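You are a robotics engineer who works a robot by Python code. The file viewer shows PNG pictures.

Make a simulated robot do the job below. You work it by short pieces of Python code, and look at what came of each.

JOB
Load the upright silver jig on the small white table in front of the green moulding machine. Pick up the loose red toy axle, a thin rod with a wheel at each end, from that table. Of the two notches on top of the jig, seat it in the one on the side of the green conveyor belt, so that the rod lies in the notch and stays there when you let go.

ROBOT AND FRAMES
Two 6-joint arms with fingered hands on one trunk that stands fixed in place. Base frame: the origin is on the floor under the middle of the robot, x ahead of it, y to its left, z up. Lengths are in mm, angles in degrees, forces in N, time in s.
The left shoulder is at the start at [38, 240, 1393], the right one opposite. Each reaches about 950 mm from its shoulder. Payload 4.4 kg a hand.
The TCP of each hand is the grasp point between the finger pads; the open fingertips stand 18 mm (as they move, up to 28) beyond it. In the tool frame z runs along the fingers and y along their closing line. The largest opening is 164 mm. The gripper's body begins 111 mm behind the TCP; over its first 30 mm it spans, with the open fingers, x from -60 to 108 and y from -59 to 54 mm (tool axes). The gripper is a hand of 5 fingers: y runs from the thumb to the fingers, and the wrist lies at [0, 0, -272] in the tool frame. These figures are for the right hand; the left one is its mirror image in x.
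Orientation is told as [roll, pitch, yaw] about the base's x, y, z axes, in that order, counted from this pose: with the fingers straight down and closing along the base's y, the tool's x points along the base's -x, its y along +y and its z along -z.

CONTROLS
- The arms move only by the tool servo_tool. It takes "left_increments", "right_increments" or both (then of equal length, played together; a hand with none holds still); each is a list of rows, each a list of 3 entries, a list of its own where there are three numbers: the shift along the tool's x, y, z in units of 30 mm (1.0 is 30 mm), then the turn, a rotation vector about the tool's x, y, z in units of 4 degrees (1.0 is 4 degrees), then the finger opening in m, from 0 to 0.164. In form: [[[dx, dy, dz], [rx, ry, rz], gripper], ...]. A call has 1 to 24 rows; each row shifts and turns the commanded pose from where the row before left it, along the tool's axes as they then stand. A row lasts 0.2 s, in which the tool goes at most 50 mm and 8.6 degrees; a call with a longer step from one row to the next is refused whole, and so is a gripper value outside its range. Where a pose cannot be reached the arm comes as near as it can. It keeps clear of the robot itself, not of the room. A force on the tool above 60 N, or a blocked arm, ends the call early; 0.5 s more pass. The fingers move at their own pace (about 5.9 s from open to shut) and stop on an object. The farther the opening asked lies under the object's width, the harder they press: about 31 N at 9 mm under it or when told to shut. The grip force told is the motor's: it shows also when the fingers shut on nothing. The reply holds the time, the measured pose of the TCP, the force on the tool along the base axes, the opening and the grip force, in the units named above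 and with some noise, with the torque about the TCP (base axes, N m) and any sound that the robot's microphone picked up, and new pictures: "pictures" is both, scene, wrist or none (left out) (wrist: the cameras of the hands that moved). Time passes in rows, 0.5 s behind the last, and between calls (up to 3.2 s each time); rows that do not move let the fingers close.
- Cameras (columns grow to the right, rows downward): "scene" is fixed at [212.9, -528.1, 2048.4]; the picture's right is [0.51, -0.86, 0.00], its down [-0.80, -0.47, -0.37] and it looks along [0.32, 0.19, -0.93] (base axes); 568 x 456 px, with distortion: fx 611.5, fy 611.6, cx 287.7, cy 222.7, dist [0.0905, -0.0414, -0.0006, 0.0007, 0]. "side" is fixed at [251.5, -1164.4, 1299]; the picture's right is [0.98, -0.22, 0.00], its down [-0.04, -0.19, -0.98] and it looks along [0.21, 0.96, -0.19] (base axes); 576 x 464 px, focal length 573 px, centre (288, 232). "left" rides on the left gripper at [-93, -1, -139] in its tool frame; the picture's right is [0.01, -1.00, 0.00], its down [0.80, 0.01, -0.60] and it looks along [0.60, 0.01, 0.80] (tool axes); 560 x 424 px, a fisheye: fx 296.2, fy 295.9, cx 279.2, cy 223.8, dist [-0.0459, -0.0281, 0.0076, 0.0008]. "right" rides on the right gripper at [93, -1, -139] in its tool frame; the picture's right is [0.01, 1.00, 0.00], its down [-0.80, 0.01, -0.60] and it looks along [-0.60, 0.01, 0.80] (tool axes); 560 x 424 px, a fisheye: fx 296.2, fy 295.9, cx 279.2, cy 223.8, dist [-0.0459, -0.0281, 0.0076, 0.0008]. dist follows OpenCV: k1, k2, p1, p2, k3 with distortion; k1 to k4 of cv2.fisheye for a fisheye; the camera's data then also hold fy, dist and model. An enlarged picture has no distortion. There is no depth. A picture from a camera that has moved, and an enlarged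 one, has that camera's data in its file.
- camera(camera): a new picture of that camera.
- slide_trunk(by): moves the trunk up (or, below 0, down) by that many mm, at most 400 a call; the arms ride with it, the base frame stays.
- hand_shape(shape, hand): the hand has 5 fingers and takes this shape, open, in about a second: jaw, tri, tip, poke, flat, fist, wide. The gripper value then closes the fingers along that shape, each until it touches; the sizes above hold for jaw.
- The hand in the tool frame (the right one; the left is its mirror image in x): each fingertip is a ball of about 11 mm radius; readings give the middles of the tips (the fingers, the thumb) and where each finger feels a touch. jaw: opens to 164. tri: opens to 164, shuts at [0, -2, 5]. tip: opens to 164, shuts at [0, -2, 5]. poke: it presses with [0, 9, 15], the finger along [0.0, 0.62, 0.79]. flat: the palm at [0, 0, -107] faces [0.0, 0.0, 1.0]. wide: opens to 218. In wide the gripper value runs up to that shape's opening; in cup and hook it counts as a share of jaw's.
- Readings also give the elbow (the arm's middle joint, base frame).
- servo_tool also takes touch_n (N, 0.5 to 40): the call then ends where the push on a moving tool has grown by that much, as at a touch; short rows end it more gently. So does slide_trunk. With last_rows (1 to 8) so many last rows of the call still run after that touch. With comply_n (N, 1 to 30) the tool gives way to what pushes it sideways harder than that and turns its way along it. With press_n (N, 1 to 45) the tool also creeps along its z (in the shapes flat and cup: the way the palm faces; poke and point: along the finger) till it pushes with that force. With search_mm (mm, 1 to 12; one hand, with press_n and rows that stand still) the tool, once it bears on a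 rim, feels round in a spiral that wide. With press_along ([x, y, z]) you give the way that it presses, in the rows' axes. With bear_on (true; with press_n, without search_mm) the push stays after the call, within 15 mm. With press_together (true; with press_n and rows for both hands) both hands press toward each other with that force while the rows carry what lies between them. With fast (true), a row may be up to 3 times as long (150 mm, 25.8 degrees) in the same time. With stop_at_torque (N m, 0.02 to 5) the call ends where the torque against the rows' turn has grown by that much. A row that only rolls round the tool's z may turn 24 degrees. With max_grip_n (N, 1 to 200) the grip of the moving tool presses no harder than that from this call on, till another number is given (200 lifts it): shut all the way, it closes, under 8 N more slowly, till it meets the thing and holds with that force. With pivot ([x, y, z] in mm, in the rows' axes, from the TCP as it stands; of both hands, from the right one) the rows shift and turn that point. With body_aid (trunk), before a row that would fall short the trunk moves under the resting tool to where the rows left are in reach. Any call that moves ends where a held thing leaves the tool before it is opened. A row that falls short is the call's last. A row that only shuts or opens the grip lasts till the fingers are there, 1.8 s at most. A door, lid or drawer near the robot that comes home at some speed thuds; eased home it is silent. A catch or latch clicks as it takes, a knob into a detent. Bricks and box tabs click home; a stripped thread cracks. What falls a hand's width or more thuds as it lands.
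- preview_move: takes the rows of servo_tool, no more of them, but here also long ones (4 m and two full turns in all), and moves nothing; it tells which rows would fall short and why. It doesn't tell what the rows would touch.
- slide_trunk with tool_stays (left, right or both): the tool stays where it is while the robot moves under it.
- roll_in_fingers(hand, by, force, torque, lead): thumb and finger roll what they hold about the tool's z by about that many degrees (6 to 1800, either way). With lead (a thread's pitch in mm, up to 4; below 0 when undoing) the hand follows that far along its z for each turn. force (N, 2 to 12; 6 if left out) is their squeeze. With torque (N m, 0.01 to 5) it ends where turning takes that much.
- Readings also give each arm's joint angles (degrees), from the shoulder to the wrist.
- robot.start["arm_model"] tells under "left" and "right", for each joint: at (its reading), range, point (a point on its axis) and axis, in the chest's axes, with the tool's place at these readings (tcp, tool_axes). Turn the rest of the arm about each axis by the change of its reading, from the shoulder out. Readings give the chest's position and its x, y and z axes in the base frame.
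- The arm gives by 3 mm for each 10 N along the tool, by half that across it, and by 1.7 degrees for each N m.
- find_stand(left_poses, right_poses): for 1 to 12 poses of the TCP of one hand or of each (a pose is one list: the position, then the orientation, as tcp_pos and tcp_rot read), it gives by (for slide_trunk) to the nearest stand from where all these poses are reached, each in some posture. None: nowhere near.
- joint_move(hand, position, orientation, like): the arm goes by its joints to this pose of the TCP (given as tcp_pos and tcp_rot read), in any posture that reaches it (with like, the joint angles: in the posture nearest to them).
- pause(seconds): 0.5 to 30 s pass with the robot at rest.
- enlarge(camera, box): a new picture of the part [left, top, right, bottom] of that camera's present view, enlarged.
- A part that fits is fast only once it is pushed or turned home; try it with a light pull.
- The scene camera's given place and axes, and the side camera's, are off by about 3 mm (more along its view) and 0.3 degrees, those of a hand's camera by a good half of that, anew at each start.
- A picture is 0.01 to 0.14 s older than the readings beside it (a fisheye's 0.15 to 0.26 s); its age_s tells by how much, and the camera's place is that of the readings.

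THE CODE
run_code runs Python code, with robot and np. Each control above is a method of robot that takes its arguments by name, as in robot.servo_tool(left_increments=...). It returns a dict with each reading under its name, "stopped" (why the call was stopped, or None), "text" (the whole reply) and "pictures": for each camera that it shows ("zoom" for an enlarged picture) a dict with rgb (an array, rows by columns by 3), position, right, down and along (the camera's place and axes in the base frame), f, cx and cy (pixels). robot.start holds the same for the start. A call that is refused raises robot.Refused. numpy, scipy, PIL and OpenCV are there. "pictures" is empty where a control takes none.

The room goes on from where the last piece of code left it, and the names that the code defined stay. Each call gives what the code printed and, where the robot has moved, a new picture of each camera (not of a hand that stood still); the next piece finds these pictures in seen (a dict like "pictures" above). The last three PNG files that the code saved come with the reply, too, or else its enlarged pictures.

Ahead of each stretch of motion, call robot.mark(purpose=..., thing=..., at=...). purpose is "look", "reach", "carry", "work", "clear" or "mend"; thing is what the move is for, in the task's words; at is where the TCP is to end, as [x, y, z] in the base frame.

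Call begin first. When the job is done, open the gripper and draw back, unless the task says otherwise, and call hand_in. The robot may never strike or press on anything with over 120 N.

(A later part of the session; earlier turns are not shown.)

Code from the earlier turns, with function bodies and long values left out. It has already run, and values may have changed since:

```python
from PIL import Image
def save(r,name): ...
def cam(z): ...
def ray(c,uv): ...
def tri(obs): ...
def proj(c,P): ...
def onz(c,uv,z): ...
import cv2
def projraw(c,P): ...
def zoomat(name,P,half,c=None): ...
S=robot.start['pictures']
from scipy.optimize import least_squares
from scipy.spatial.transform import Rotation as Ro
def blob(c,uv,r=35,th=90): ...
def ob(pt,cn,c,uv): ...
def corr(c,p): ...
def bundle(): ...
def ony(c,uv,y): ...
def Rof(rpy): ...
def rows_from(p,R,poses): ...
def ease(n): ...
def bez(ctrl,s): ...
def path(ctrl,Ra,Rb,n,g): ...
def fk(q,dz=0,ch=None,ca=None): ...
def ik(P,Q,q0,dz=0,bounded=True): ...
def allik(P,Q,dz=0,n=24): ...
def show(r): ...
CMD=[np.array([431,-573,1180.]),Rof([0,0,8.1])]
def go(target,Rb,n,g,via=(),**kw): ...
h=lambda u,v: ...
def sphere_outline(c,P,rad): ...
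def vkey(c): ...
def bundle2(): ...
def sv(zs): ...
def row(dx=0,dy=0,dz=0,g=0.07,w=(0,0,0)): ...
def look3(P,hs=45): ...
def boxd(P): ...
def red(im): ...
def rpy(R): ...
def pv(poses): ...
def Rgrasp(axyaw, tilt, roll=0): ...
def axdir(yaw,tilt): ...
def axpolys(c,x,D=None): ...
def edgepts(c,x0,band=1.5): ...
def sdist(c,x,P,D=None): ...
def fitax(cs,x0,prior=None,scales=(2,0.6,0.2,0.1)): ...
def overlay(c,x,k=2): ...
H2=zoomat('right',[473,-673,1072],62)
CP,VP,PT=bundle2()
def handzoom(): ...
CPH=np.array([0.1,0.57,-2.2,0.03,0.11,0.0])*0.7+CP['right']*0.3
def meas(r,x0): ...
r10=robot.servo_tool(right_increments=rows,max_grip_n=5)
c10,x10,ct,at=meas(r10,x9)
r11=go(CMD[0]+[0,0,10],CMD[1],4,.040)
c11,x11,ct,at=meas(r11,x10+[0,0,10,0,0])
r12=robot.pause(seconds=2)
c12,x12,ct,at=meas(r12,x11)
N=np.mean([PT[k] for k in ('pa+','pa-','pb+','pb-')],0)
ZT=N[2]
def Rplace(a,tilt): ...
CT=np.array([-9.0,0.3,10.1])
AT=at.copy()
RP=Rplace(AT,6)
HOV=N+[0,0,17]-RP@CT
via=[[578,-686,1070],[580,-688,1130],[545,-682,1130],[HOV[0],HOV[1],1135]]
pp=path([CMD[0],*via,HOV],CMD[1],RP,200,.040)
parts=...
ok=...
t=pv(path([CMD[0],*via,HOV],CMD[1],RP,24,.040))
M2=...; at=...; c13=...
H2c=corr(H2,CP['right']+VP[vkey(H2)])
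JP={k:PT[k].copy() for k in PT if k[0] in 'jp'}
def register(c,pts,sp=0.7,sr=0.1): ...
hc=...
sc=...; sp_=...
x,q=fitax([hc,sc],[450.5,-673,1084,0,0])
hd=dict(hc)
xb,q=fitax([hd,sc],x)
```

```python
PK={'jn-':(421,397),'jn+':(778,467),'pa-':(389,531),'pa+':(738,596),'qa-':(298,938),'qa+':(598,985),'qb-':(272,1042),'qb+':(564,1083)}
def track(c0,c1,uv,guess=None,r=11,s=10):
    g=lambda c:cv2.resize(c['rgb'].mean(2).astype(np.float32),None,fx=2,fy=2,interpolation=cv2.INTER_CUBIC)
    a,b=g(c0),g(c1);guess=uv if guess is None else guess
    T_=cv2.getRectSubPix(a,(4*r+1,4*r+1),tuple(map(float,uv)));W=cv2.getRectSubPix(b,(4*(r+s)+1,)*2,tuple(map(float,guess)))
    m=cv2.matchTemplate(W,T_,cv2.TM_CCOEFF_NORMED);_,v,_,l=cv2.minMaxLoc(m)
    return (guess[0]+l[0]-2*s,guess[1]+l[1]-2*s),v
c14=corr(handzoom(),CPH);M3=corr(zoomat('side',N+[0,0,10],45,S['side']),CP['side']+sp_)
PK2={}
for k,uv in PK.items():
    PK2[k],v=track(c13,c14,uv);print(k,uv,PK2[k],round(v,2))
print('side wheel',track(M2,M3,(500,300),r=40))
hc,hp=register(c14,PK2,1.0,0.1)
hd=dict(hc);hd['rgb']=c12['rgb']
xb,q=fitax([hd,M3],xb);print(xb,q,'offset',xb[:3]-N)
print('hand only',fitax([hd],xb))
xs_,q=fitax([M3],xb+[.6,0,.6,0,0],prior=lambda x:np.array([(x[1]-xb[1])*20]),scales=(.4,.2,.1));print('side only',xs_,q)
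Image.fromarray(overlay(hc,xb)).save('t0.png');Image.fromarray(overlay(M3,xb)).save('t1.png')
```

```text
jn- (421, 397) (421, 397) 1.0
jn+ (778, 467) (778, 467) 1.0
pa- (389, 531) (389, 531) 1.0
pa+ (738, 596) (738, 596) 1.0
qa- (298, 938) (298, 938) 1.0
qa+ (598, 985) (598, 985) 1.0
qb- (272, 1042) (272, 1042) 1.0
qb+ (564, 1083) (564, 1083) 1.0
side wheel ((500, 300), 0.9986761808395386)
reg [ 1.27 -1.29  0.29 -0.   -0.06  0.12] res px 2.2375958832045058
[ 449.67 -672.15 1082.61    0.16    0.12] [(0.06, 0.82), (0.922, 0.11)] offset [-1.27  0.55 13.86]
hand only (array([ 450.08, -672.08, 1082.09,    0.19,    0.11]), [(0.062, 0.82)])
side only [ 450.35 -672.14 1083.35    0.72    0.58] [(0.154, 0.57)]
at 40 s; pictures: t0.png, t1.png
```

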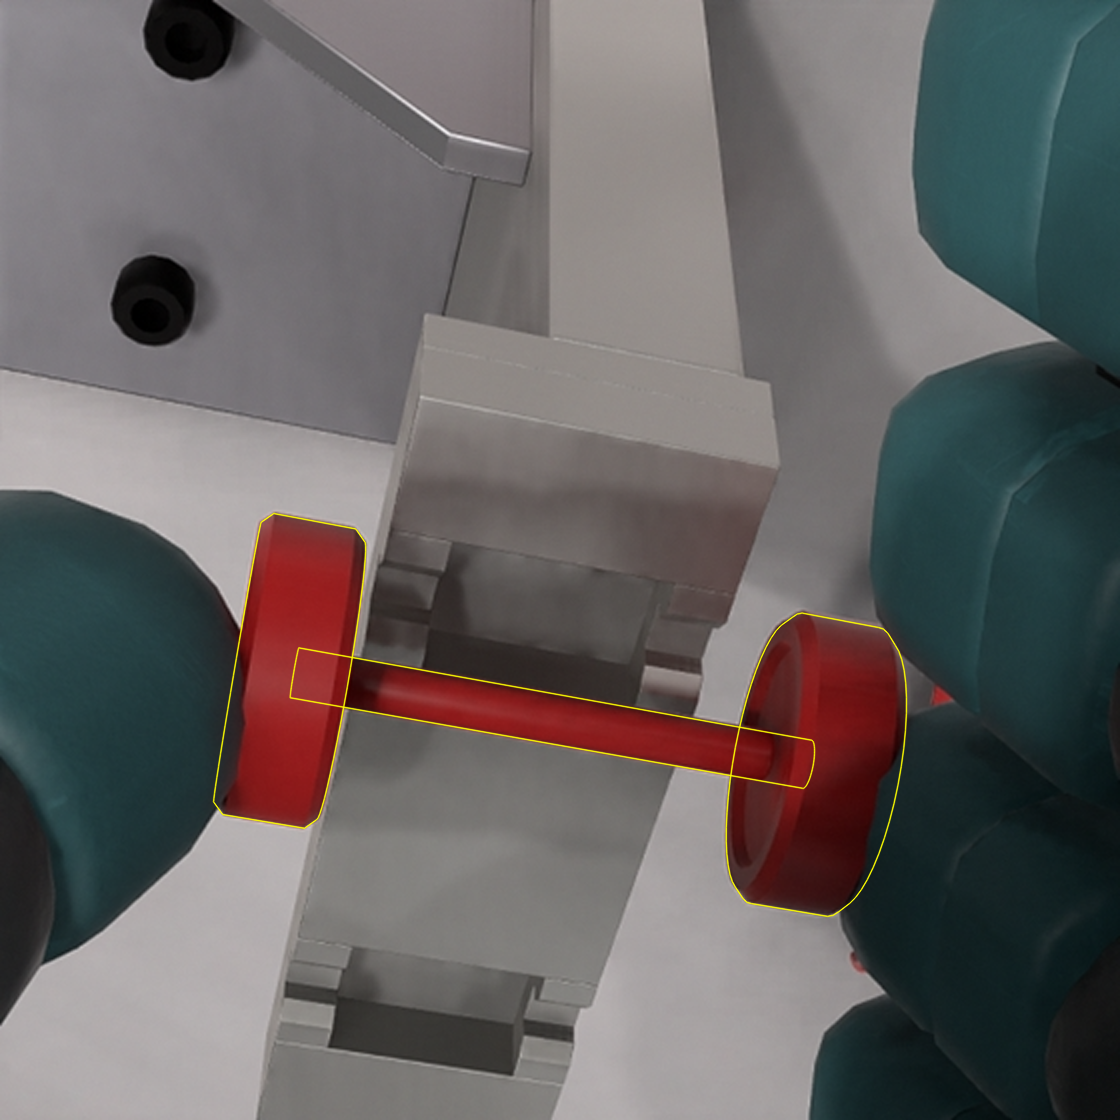

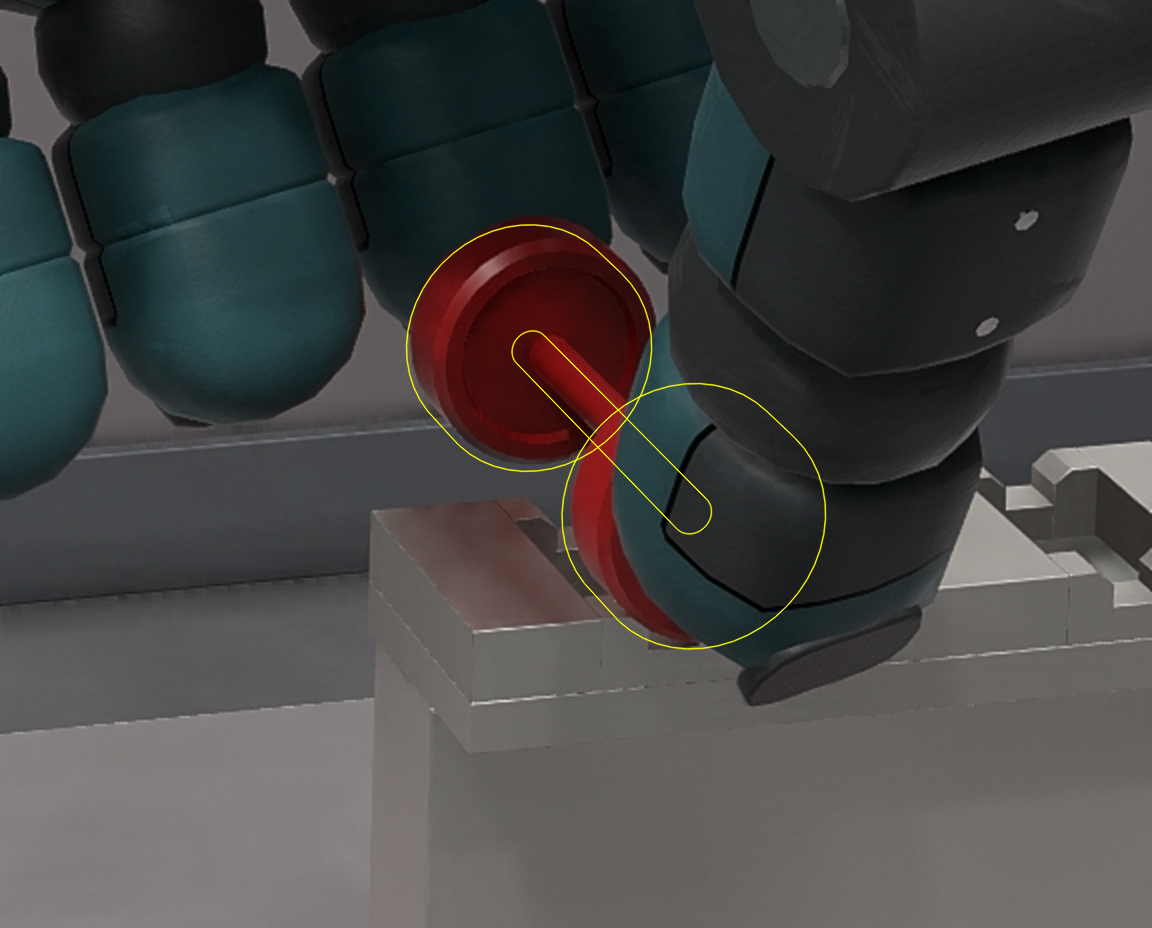

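```python
def wire(c,im,k=2):
    y0,y1=JP['pa-'][1],JP['pa+'][1]
    def ln(a,b): 
        p=np.int32(np.round((proj(c,np.array([a,b]))*k-.5)*16));cv2.line(im,tuple(p[0].tolist()),tuple(p[1].tolist()),(0,255,255),1,cv2.LINE_AA,4)
    for xx in (431.5,443.93,457.96,489.8,503.9,516.2): ln([xx,y0,ZT],[xx,y1,ZT])
    for yy in (y0,y1):
        pr=[(431.5,-10),(431.5,0),(N[0]-4.4,0),(N[0]-2.4,-1.7),(N[0]-2.4,-3.7),(N[0]+2.4,-3.7),(N[0]+2.4,-1.7),(N[0]+4.4,0),(516.2,0)]
        for a_,b_ in zip(pr[:-1],pr[1:]): ln([a_[0],yy,ZT+a_[1]],[b_[0],yy,ZT+b_[1]])
    return im
for k,uv in PK.items(): print(k,proj(hc,JP[k])*2-uv)
print(hc['position'],M3['position'])
Z=corr(corr(robot.enlarge(camera='right',box=[236,150,326,240])['pictures']['zoom'],CPH),hp)
print(Z['position'],Z['age_s'])
Image.fromarray(wire(hc,overlay(hc,xb))).save('t0.png');Image.fromarray(wire(M3,overlay(M3,xs_))).save('t1.png')
Image.fromarray(Z['rgb']).resize((1120,1120),Image.LANCZOS).save('t2.png')
```

```text
jn- [ 2.16 -0.75]
jn+ [ 2.37 -0.76]
pa- [ 2.36 -0.97]
pa+ [-3.4   0.08]
qa- [0.81 0.32]
qa+ [-2.67  0.78]
qb- [2.22 0.22]
qb+ [-4.48  1.17]
[ 335.54 -699.22 1222.21] [  249.89 -1159.38  1297.05]
[ 335.54 -699.22 1222.21] 0.201
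at 40 s; pictures: t0.png, t1.png, t2.png
```

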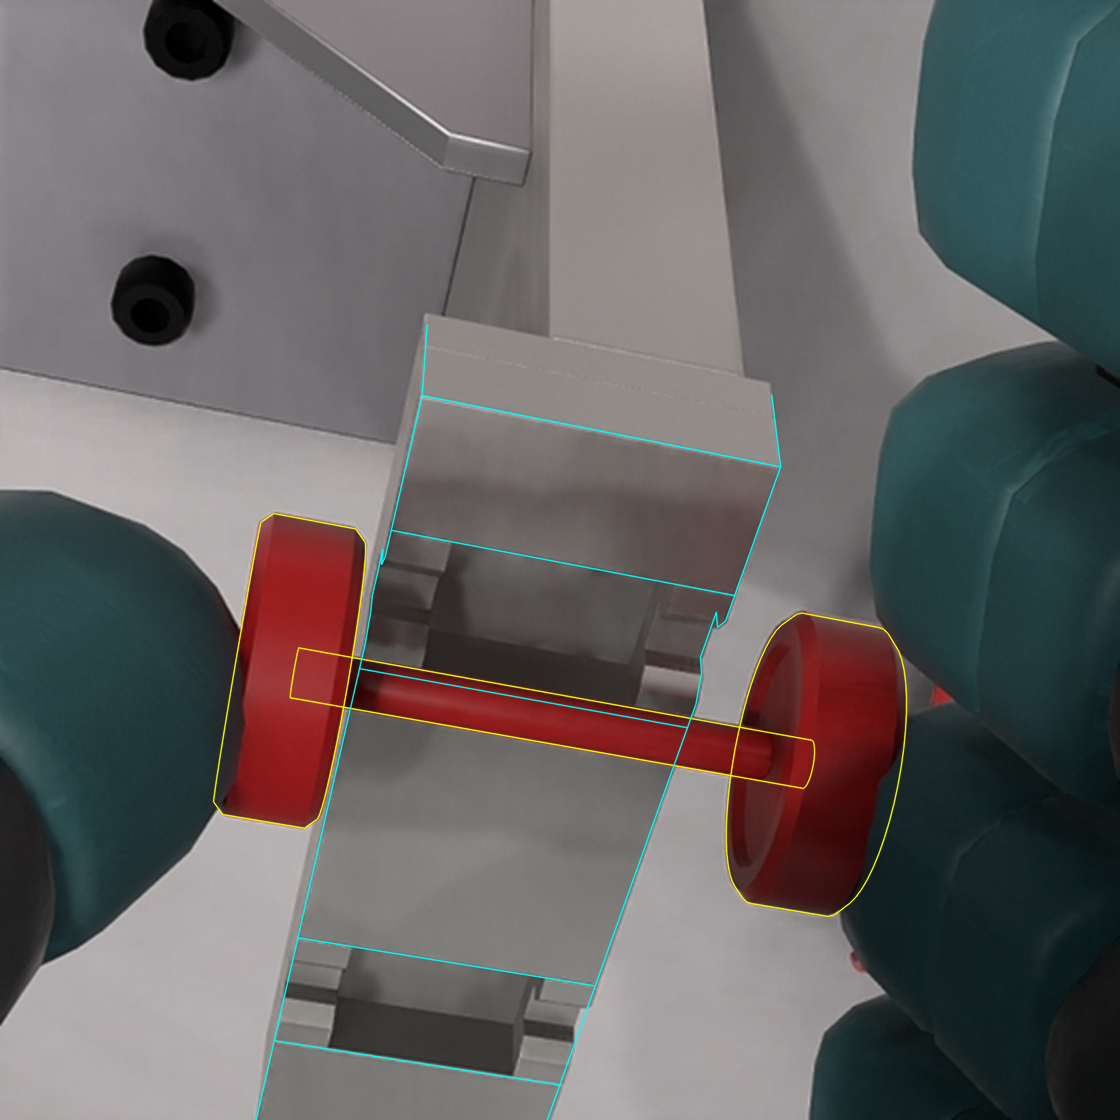

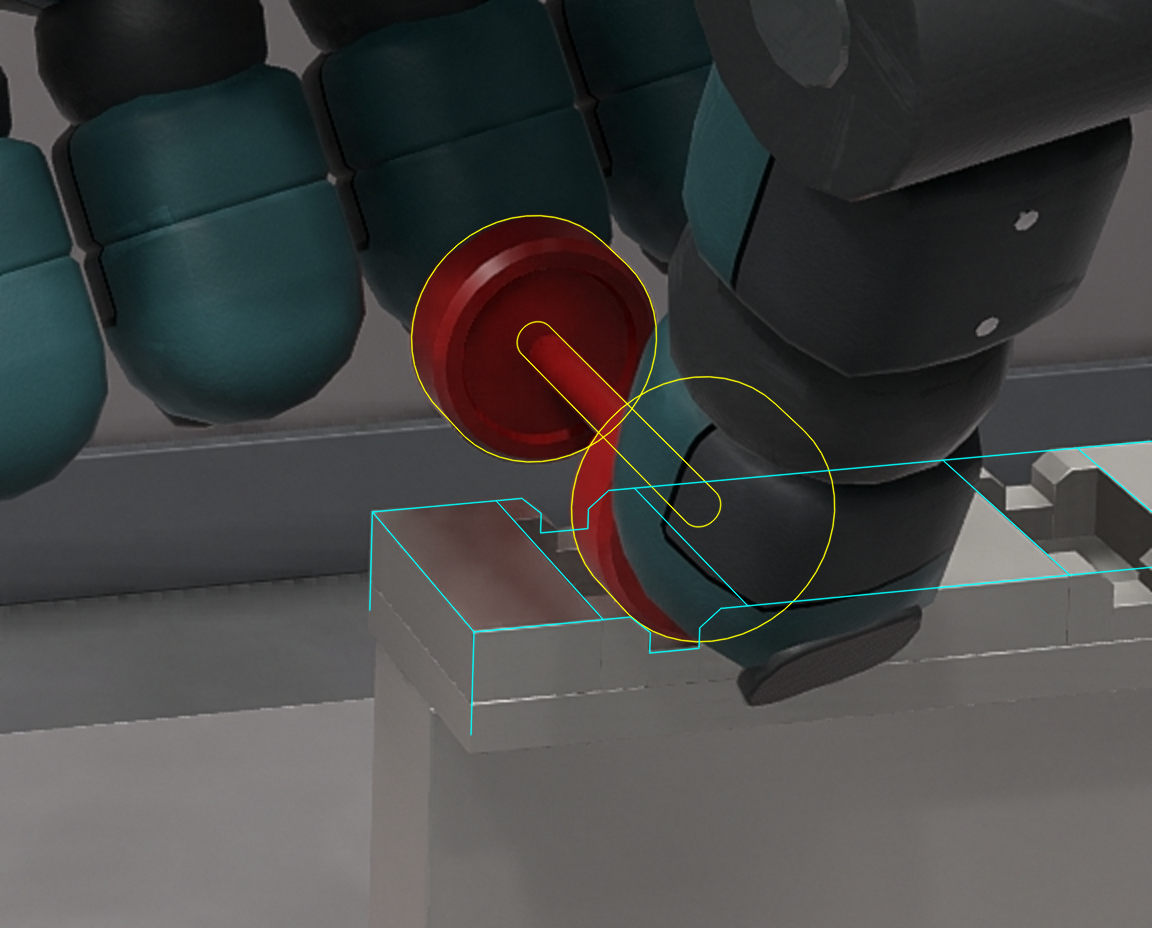

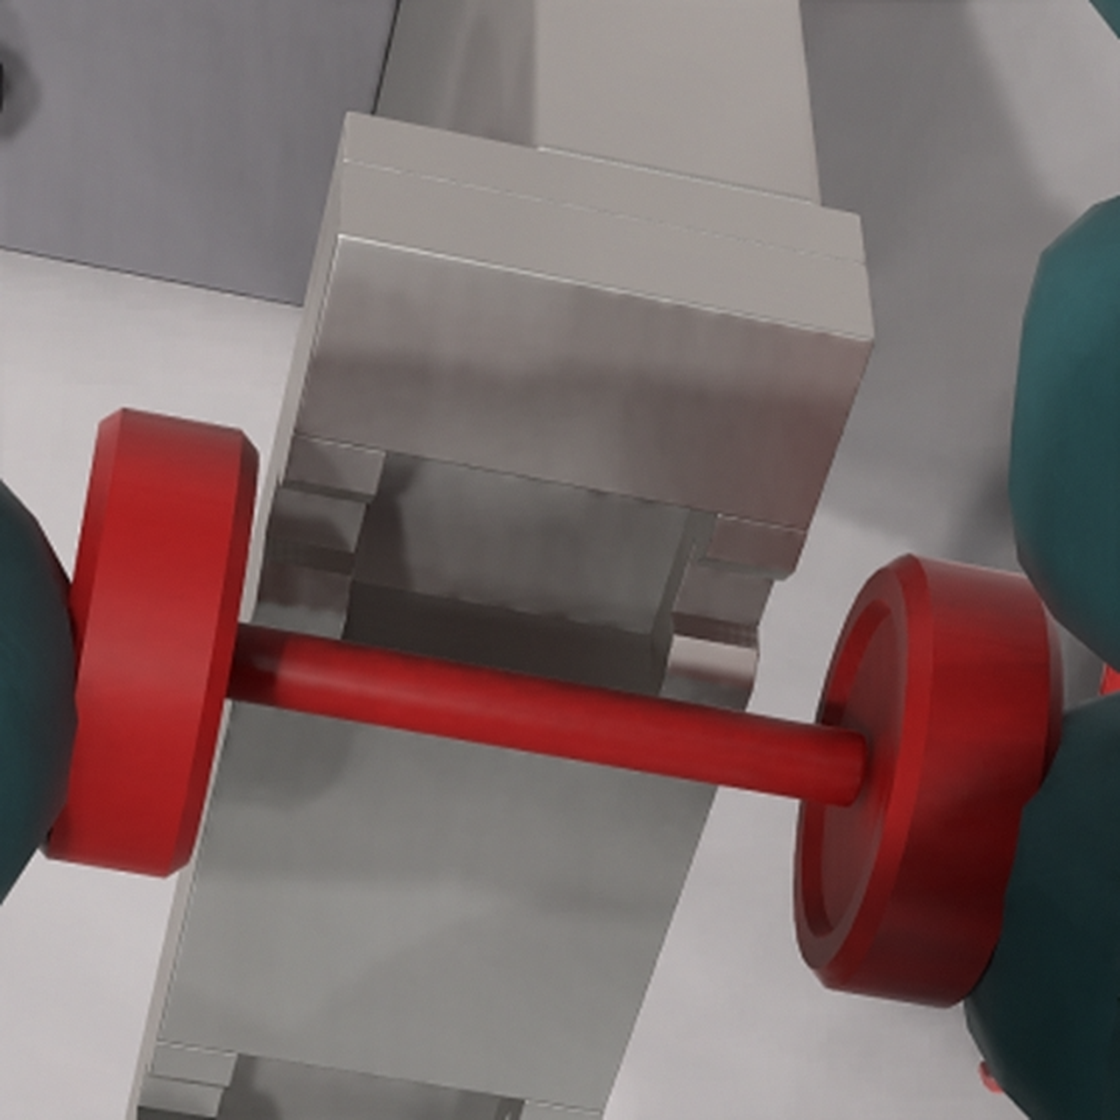

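```python
r15=robot.pause(seconds=0.5);show(r15)
c15=corr(handzoom(),CPH);M4=corr(zoomat('side',N+[0,0,10],45,S['side']),CP['side']+sp_)
print(c13['position'],c14['position'],c15['position'])
for k,uv in list(PK.items())[:3]: print(k,uv,track(c13,c15,uv,s=15))
print('axle in hand',track(c13,c15,(790,620),r=20))
print('side wheel',track(M2,M4,(500,300),r=40))
```

```text
stopped None
time_s 40.1
right_tcp_pos [442.5, -674.8, 1096.7]
right_tcp_rot [0.2, -6.3, 12.4]
right_contact_force [-0.4, -0.3, 0.3]
right_wrist_torque [-0.02, 0.0, 0.03]
right_finger_gap 43.0
right_grip_force 5.0
right_fingertips [[43.3, 33.7, 6.5], [13.5, 34.3, 7.4], [-14.5, 33.6, 7.4], [-42.4, 33.9, 6.6], [-0.4, -34.6, 3.7]]
right_joint angles [20.4, 87.2, 0.0, 73.8, -94.5, 101.3, 67.5]
chest position [11.7, -4.3, 1275.6]
* left_mean force [-0.2, 0.27, 0.29]
* right_mean force [-0.15, 0.2, -0.14]
* right_touch [None, None, [-12.2, 25.1, 7.2], None, [-3.2, -23.4, 3.1]]
[ 336.55 -700.29 1223.31] [ 336.55 -700.29 1223.31] [ 335.36 -699.69 1224.71]
jn- (421, 397) ((416, 386), 0.9682287573814392)
jn+ (778, 467) ((773, 457), 0.9854153990745544)
pa- (389, 531) ((385, 515), 0.9811378717422485)
axle in hand ((790, 620), 0.9958696961402893)
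side wheel ((493, 294), 0.985500156879425)
at 40 s; pictures: scene, side, 126_zoom.png, 127_zoom.png
```

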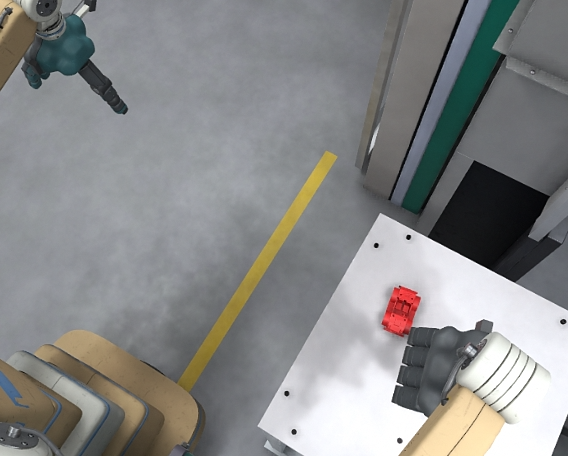

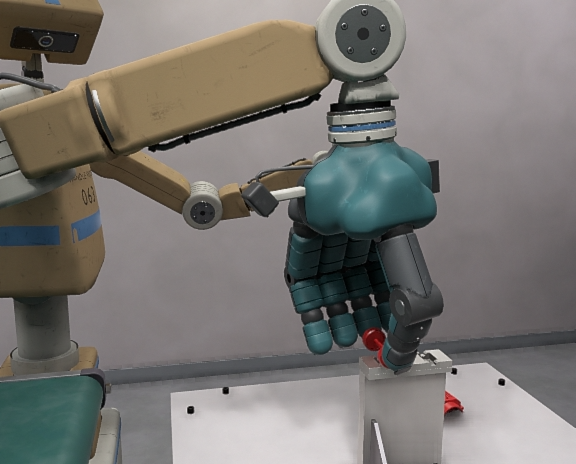

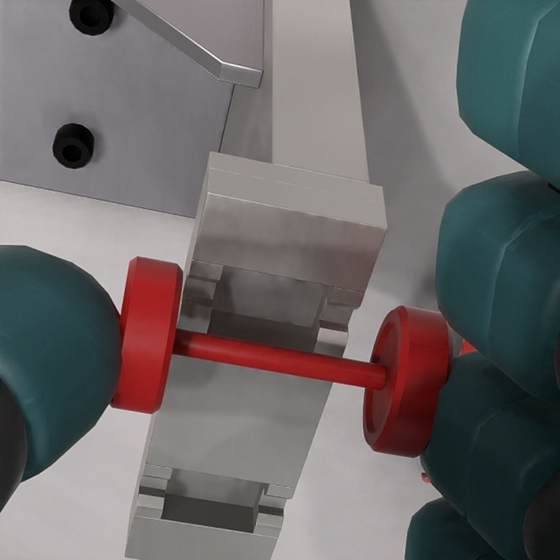

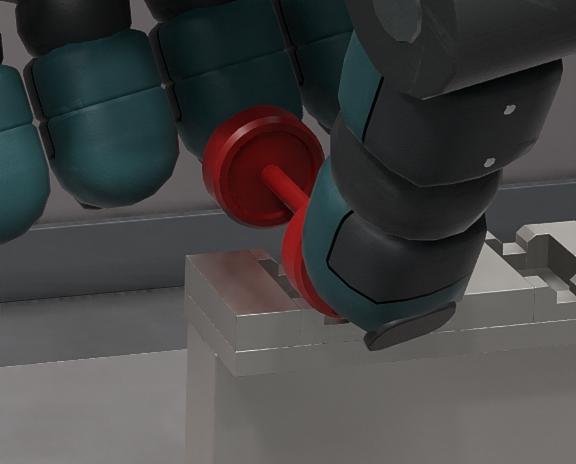

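```python
PK={'jn-':(421,397),'jn+':(778,467),'pa-':(389,531),'pa+':(733,596),'qa-':(297,938),'qa+':(594,985),'qb-':(272,1042),'qb+':(558,1084)}
def measure(x0,draw=True):
    c=corr(handzoom(),CPH);M=corr(zoomat('side',N+[0,0,10],45,S['side']),CP['side']+sp_)
    P2={}
    for k,uv in PK.items():
        g=np.round(proj(c,JP[k])*2)
        if not(30<g[1]<1095): continue
        p,v=track(c13,c,uv,guess=tuple(g),s=16)
        if v>0.9: P2[k]=p
    print(P2)
    hc,hp=register(c,P2,1.0,0.1)
    print('axle in hand',track(c13,c,(790,620),r=14),track(c13,c,(275,520),r=14))
    hd=dict(hc);hd['rgb']=c12['rgb']
    xh,q=fitax([hd],x0);print('hand',xh[:3]-N,xh[3:],q)
    xs,q=fitax([M],xh,prior=lambda x:np.array([(x[1]-xh[1])*20]),scales=(1,.4,.2,.1));print('side',xs[:3]-N,xs[3:],q)
    if draw: Image.fromarray(wire(hc,overlay(hc,xh))).save('t0.png');Image.fromarray(wire(M,overlay(M,xs))).save('t1.png')
    return hc,M,xh,xs
for i in range(2):
    r15=robot.pause(seconds=0.8);print(r15['right_tcp_pos'],r15['right_tcp_rot'],r15['chest position'])
    hc,M,xh,xs_=measure(xb)
```

```text
[442.4, -674.9, 1096.7] [0.2, -6.3, 12.4] [11.7, -4.3, 1275.6]
{'jn-': (np.float64(417.0), np.float64(385.0)), 'jn+': (np.float64(773.0), np.float64(456.0)), 'pa-': (np.float64(386.0), np.float64(513.0)), 'pa+': (np.float64(728.0), np.float64(586.0)), 'qa-': (np.float64(291.0), np.float64(927.0)), 'qa+': (np.float64(588.0), np.float64(974.0)), 'qb-': (np.float64(266.0), np.float64(1031.0)), 'qb+': (np.float64(552.0), np.float64(1073.0))}
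reg [ 0.29  0.24  1.02 -0.03  0.09 -0.14] res px 2.3188444532599988
axle in hand ((790, 620), 0.9976654648780823) ((275, 520), 0.999692976474762)
hand [-0.92  1.15 14.93] [0.32 0.22] [(0.062, 0.82)]
side [-1.12  1.16 14.93] [0.53 0.82] [(0.15, 0.59)]
[442.4, -674.9, 1096.8] [0.2, -6.3, 12.4] [11.7, -4.3, 1275.6]
{'jn-': (np.float64(417.0), np.float64(385.0)), 'jn+': (np.float64(774.0), np.float64(456.0)), 'pa-': (np.float64(386.0), np.float64(514.0)), 'pa+': (np.float64(728.0), np.float64(586.0)), 'qa-': (np.float64(292.0), np.float64(926.0)), 'qa+': (np.float64(589.0), np.float64(974.0)), 'qb-': (np.float64(266.0), np.float64(1031.0)), 'qb+': (np.float64(552.0), np.float64(1073.0))}
reg [ 0.29  0.21  0.99 -0.04  0.08 -0.13] res px 1.8589344800899426
axle in hand ((790, 620), 0.9977126717567444) ((275, 520), 0.9996935725212097)
hand [-0.94  1.12 14.95] [0.31 0.21] [(0.062, 0.82)]
side [-1.11  1.13 14.98] [0.5  0.75] [(0.153, 0.59)]
at 42 s; pictures: scene, side, t0.png, t1.png
```

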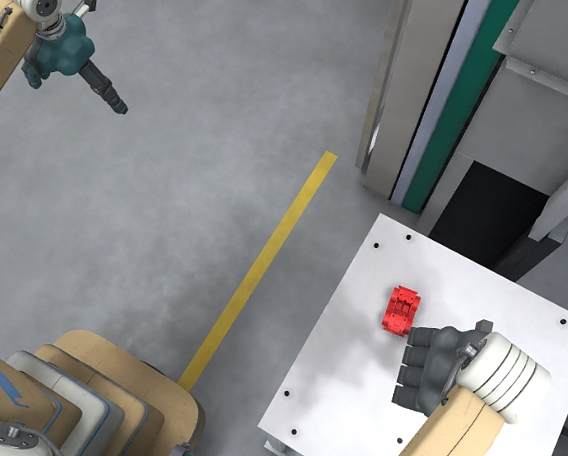

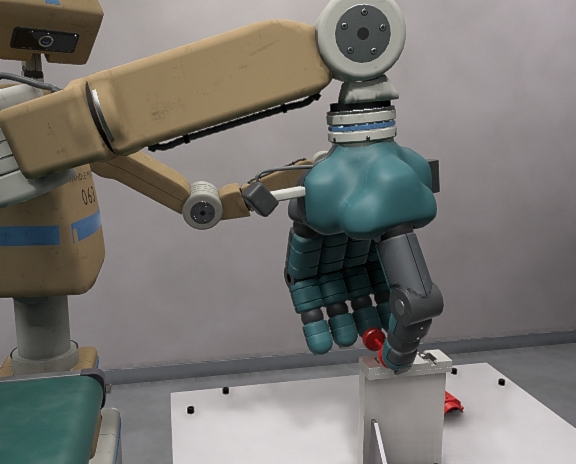

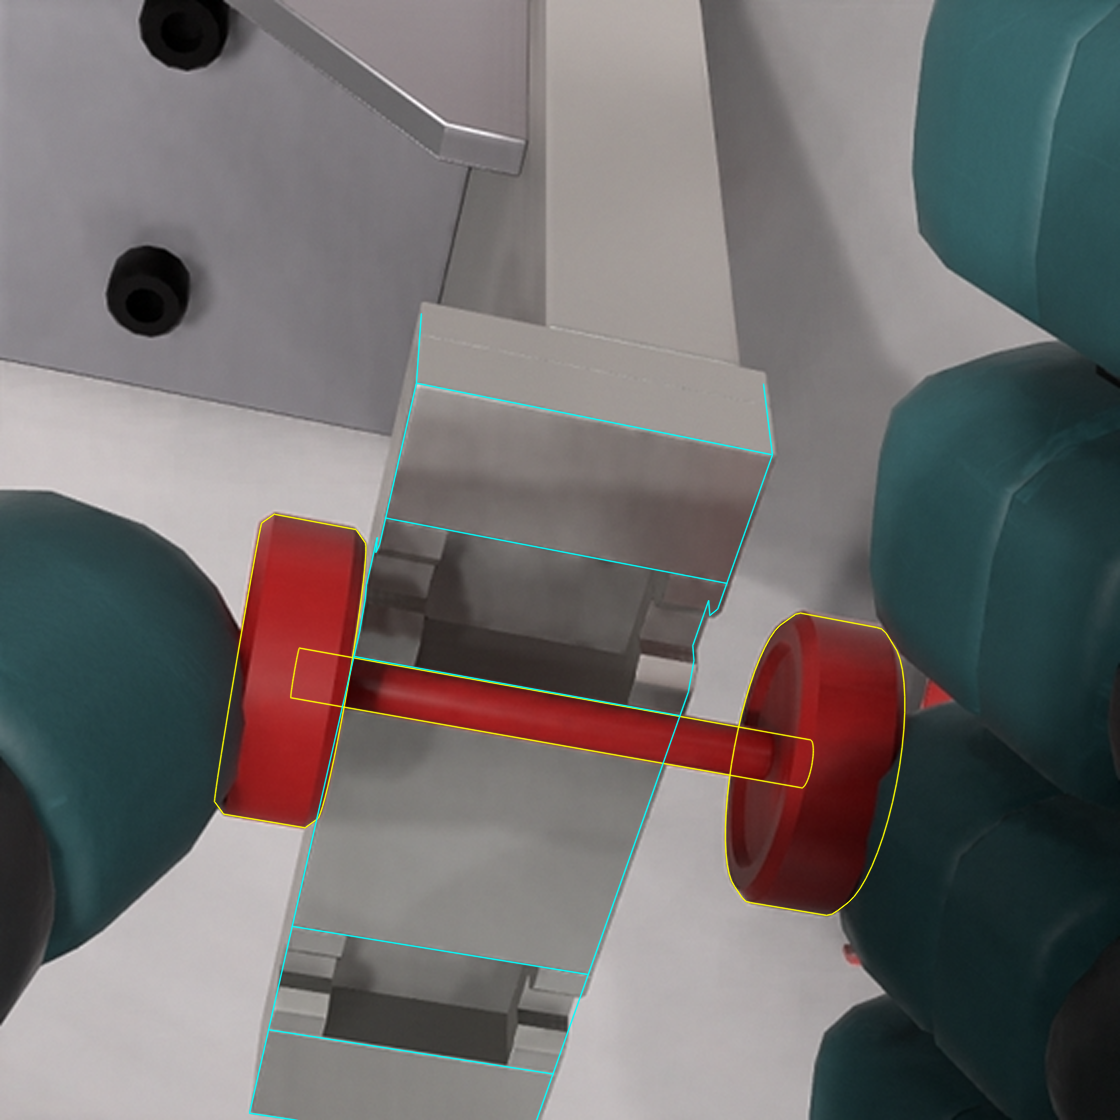

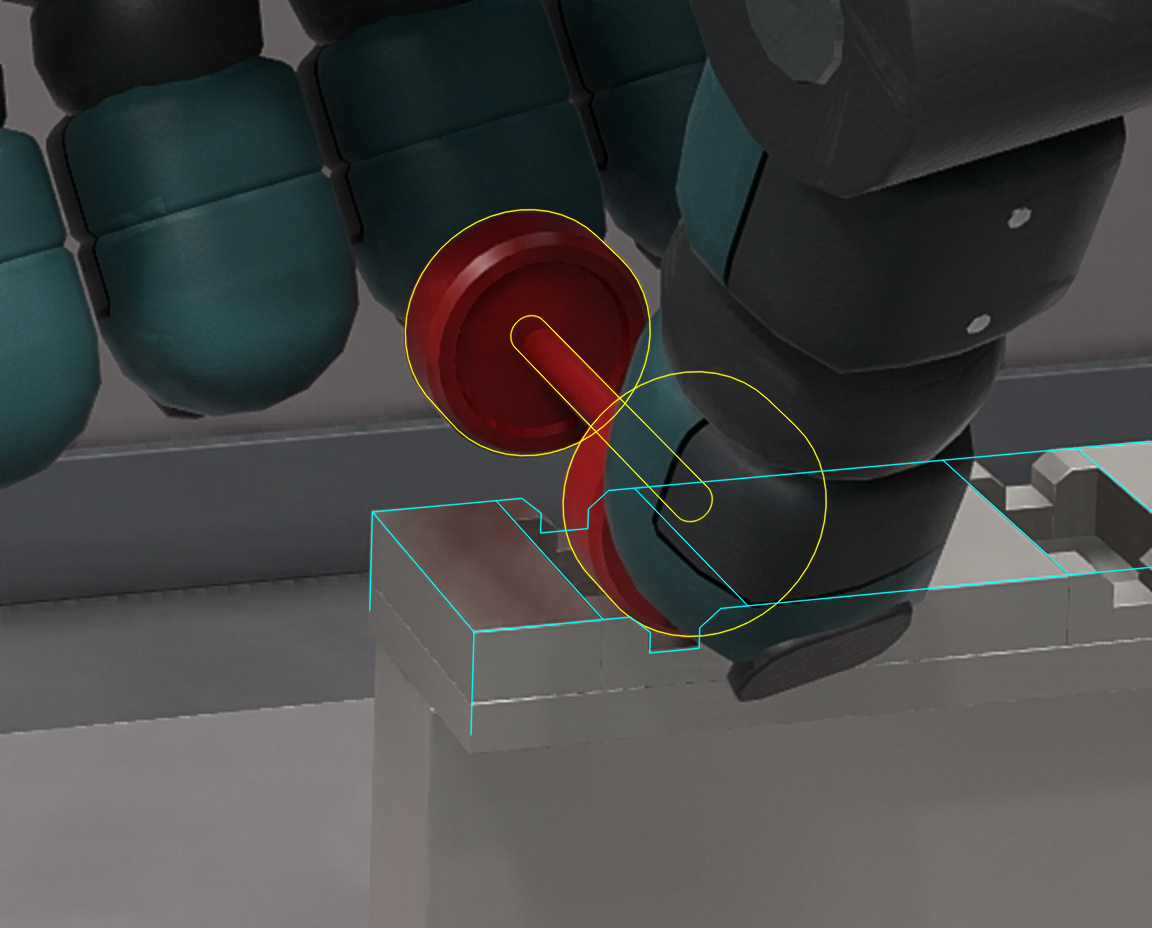

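```python
CMD[0]=np.array(r15['right_tcp_pos']);CMD[1]=Rof(r15['right_tcp_rot'])
tgt=CMD[0]+[1.0,-1.1,-10.5]
robot.mark(purpose='carry',thing='red toy axle',at=(tgt-[0,0,4.5]).tolist())
r16=go(tgt,CMD[1],7,.040,via=[CMD[0]+[1,-1.1,-3]],touch_n=2)
r16=robot.pause(seconds=0.6);print(r16['right_tcp_pos'],r16['right_tcp_rot'])
hc,M,xh,xs_=measure(xh+[1,-1.1,-10.5,0,0])
```

```text
stopped None
time_s 43.6
right_tcp_pos [442.0, -675.5, 1084.4]
right_tcp_rot [0.2, -6.3, 12.4]
right_contact_force [0.6, -0.3, 0.5]
right_wrist_torque [-0.04, 0.02, -0.03]
right_finger_gap 43.0
right_grip_force 4.8
right_fingertips [[43.3, 33.7, 6.5], [13.5, 34.3, 7.4], [-14.5, 33.6, 7.4], [-42.4, 33.9, 6.6], [-0.4, -34.6, 3.7]]
right_joint angles [20.0, 86.2, 0.0, 73.6, -95.4, 100.6, 67.1]
chest position [11.9, -4.3, 1275.6]
* right_touch [None, None, [-10.9, 26.0, 7.6], None, [-2.9, -22.5, 3.3]]
* right joints allow a turn about the tool's z of [100.0, -230.0]
[441.6, -675.5, 1084.5] [0.2, -6.3, 12.4]
{'jn+': (np.float64(809.0), np.float64(526.0)), 'pa-': (np.float64(401.0), np.float64(591.0)), 'qa-': (np.float64(301.0), np.float64(1004.0)), 'qa+': (np.float64(622.0), np.float64(1023.0))}
reg [ 0.84  0.02 -1.65 -0.22  0.02  0.15] res px 9.937897938912101
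axle in hand ((790, 621), 0.7824894189834595) ((275, 520), 0.9991954565048218)
hand [-0.89 -0.84  6.68] [0.16 0.19] [(0.062, 0.82)]
side [ 0.12 -0.84  4.46] [0.56 0.56] [(0.207, 0.53)]
at 44 s; pictures: scene, right, side, t0.png, t1.png
```

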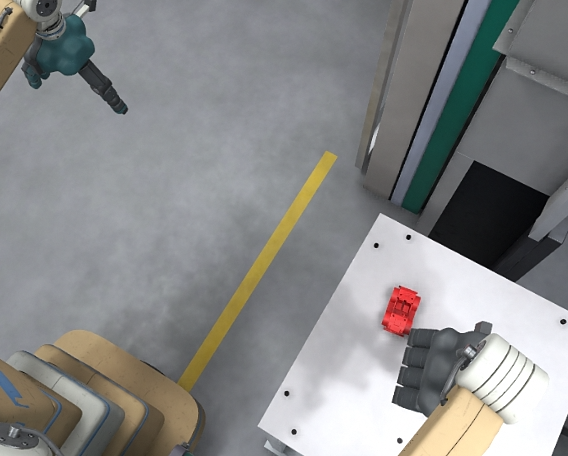

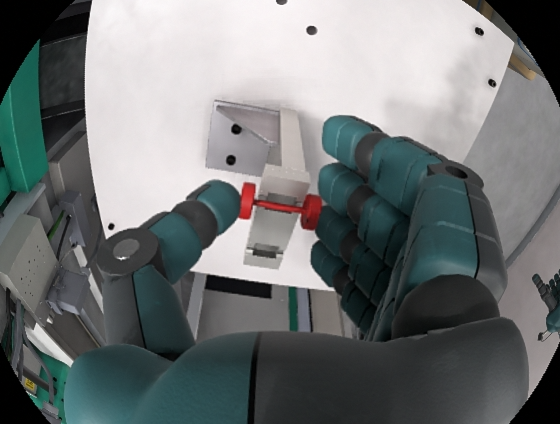

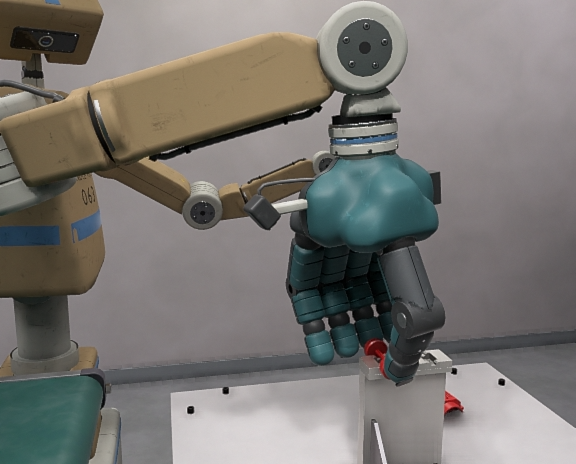

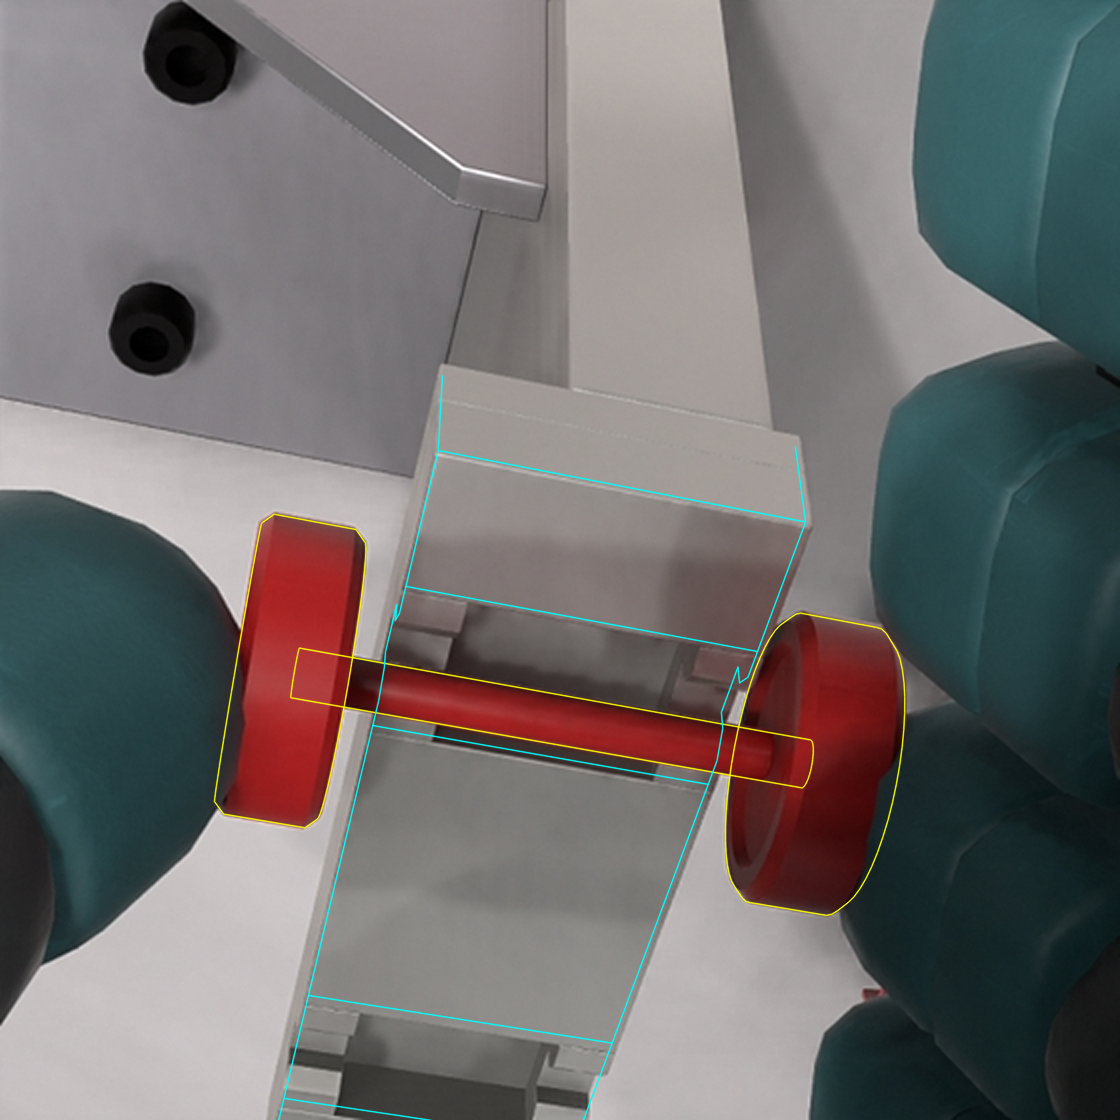

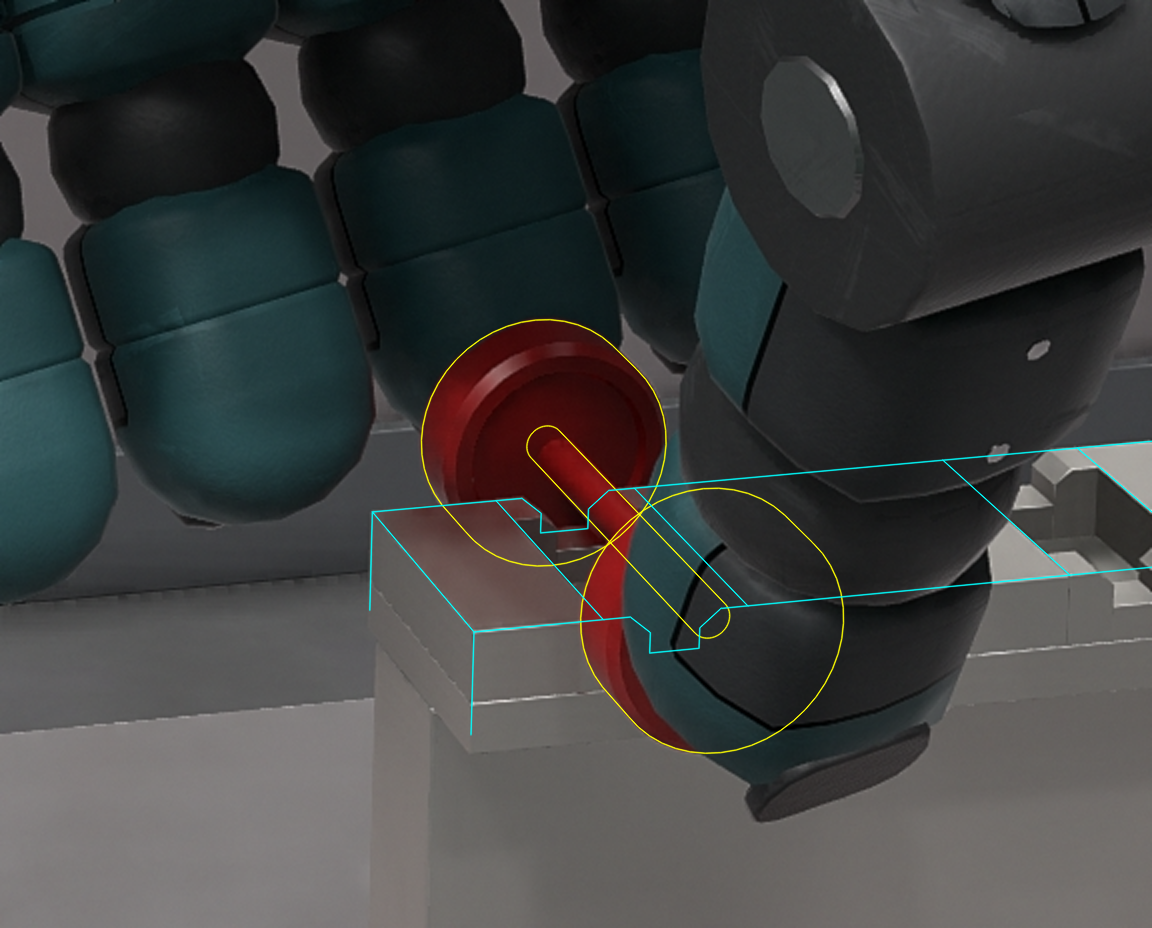

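```python
c16=corr(handzoom(),CPH)
PK16={'jn-':(437,455),'jn+':(810,527),'pa-':(404,592),'pa+':(762,657),'pb-':(371,732),'pb+':(712,791),'qa-':(306,1003),'qa+':(615,1049)}
hc,hp=register(c16,PK16,1.0,.1)
hd=dict(hc);hd['rgb']=c12['rgb']
xh,q=fitax([hd],xs_);print('hand',xh[:3]-N,xh[3:],q)
xs_,q=fitax([M],xh,prior=lambda x:np.array([(x[1]-xh[1])*20]),scales=(1,.4,.2,.1));print('side',xs_[:3]-N,xs_[3:],q)
Image.fromarray(wire(hc,overlay(hc,xh))).save('t0.png')
```

```text
reg [ 0.86 -0.05  0.17 -0.07 -0.01  0.05] res px 1.4418169942755412
hand [-0.08 -0.72  4.99] [0.22 0.08] [(0.062, 0.82)]
side [ 0.17 -0.71  4.4 ] [0.56 0.58] [(0.199, 0.53)]
at 44 s; pictures: t0.png
```

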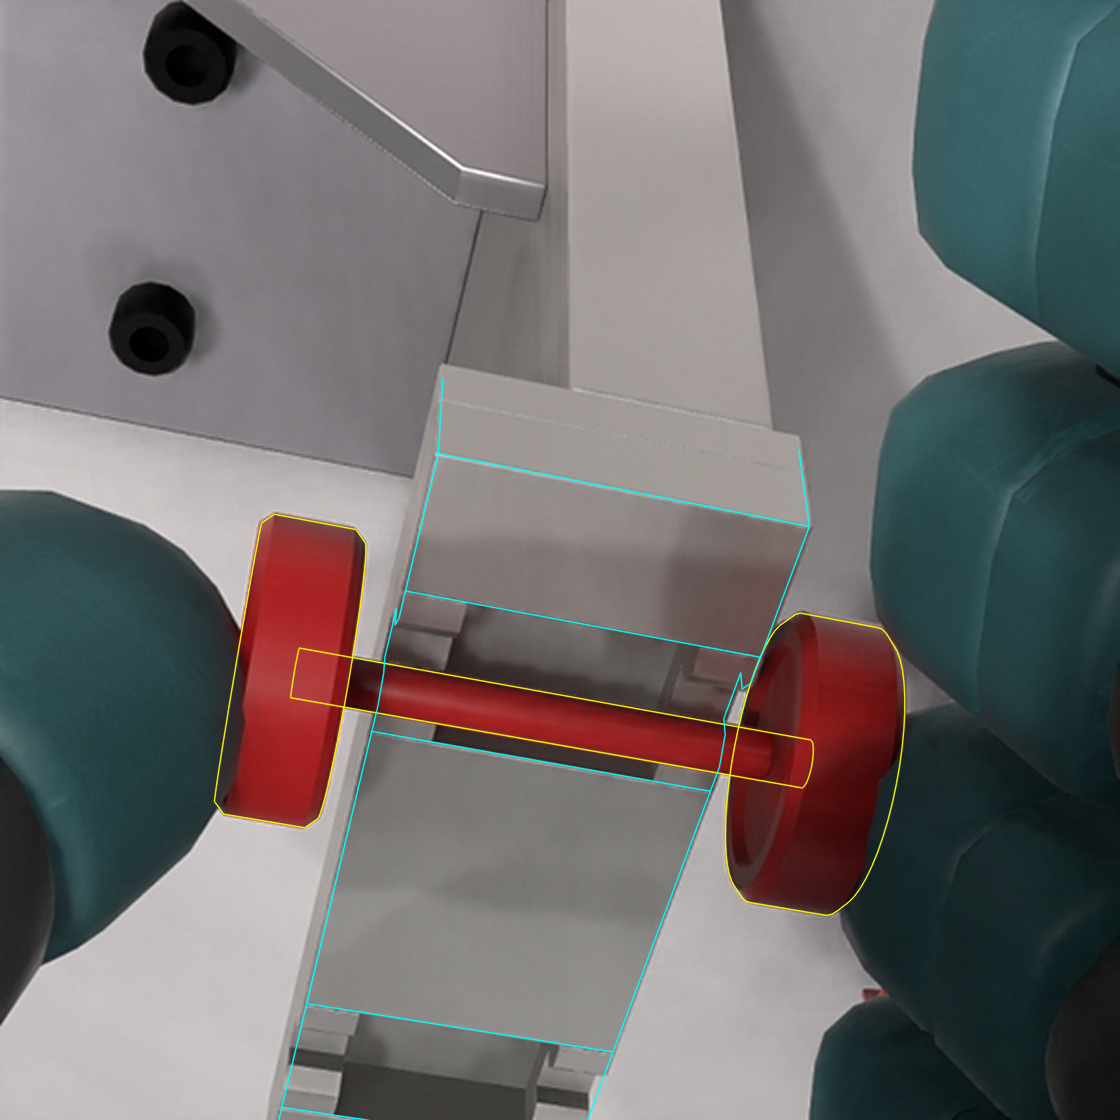

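```python
CMD[0]=np.array(r16['right_tcp_pos']);CMD[1]=Rof(r16['right_tcp_rot'])
d=np.array([0,0.4,-4.7])
robot.mark(purpose='carry',thing='red toy axle',at=(CMD[0]+d).tolist())
pp=[(CMD[0]+d*f,CMD[1],.040) for f in (.15,.33,.5,.65,.77,.87,.95,1,1,1)]
r17=robot.servo_tool(right_increments=rows_from(CMD[0],CMD[1],pp),touch_n=2);show(r17)
def measure2(x0,ref=None):
    c=corr(handzoom(),CPH);M=corr(zoomat('side',N+[0,0,10],45,S['side']),CP['side']+sp_)
    P2={}
    for k in ('jn-','jn+','pa-','qa-','qa+'):
        g=np.round(proj(corr(c,hp),JP[k])*2)
        if not(30<g[1]<1095): continue
        p,v=track(c16,c,PK16[k],guess=tuple(g),s=10,r=14)
        if v>0.85: P2[k]=tuple(map(float,p))
    print(P2)
    hc,_=register(c,P2,1.0,0.1)
    print('axle in hand',track(c16,c,(275,520),r=14),track(c16,c,(760,900),r=14))
    xh,q=fitax([hc],x0);print('hand (own mask)',xh[:3]-N,xh[3:],q)
    hd=dict(hc);hd['rgb']=c12['rgb']
    xh,q=fitax([hd],x0);print('hand (as gripped)',xh[:3]-N,xh[3:],q)
    xs,q=fitax([M],xh,prior=lambda x:np.array([(x[1]-xh[1])*20]),scales=(1,.4,.2,.1));print('side',xs[:3]-N,xs[3:],q)
    Image.fromarray(wire(hc,overlay(hc,xh))).save('t0.png');Image.fromarray(wire(M,overlay(M,xs))).save('t1.png')
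    return hc,M,xh,xs
hc17,M17,xh,xs_=measure2([*N,0,0])
```

```text
stopped None
time_s 46.3
right_tcp_pos [441.1, -675.9, 1079.3]
right_tcp_rot [0.1, -6.3, 12.4]
right_contact_force [-0.2, -0.1, 2.1]
right_wrist_torque [0.03, -0.05, -0.01]
right_finger_gap 43.0
right_grip_force 5.1
right_fingertips [[43.3, 33.7, 6.5], [13.5, 34.3, 7.4], [-14.5, 33.6, 7.4], [-42.4, 33.9, 6.6], [-0.4, -34.6, 3.7]]
right_joint angles [19.1, 86.3, 0.0, 74.0, -95.1, 99.8, 67.4]
chest position [11.6, -4.1, 1275.6]
* left_mean force [-0.15, -0.33, 0.3]
* right_mean force [0.47, -0.27, 1.96]
* right_touch [None, None, [-11.7, 24.8, 7.4], None, [-2.0, -23.2, 4.3]]
* right joints allow a turn about the tool's z of [100.0, -230.0]
{'jn+': (804.0, 566.0), 'pa-': (387.0, 630.0), 'qa-': (294.0, 1042.0), 'qa+': (607.0, 1088.0)}
reg [ 1.55  0.24  0.47 -0.07  0.03 -0.  ] res px 2.079000016512623
axle in hand ((273, 525), 0.9982638955116272) ((760, 903), 0.9977589249610901)
hand (own mask) [ 1.24  0.49 -0.95] [3.19 3.26] [(0.146, 0.64)]
hand (as gripped) [-0.52  0.07  0.62] [0.13 0.12] [(0.062, 0.82)]
side [-0.15  0.07  0.36] [0.62 0.18] [(0.402, 0.46)]
at 46 s; pictures: scene, right, side, t0.png, t1.png
```

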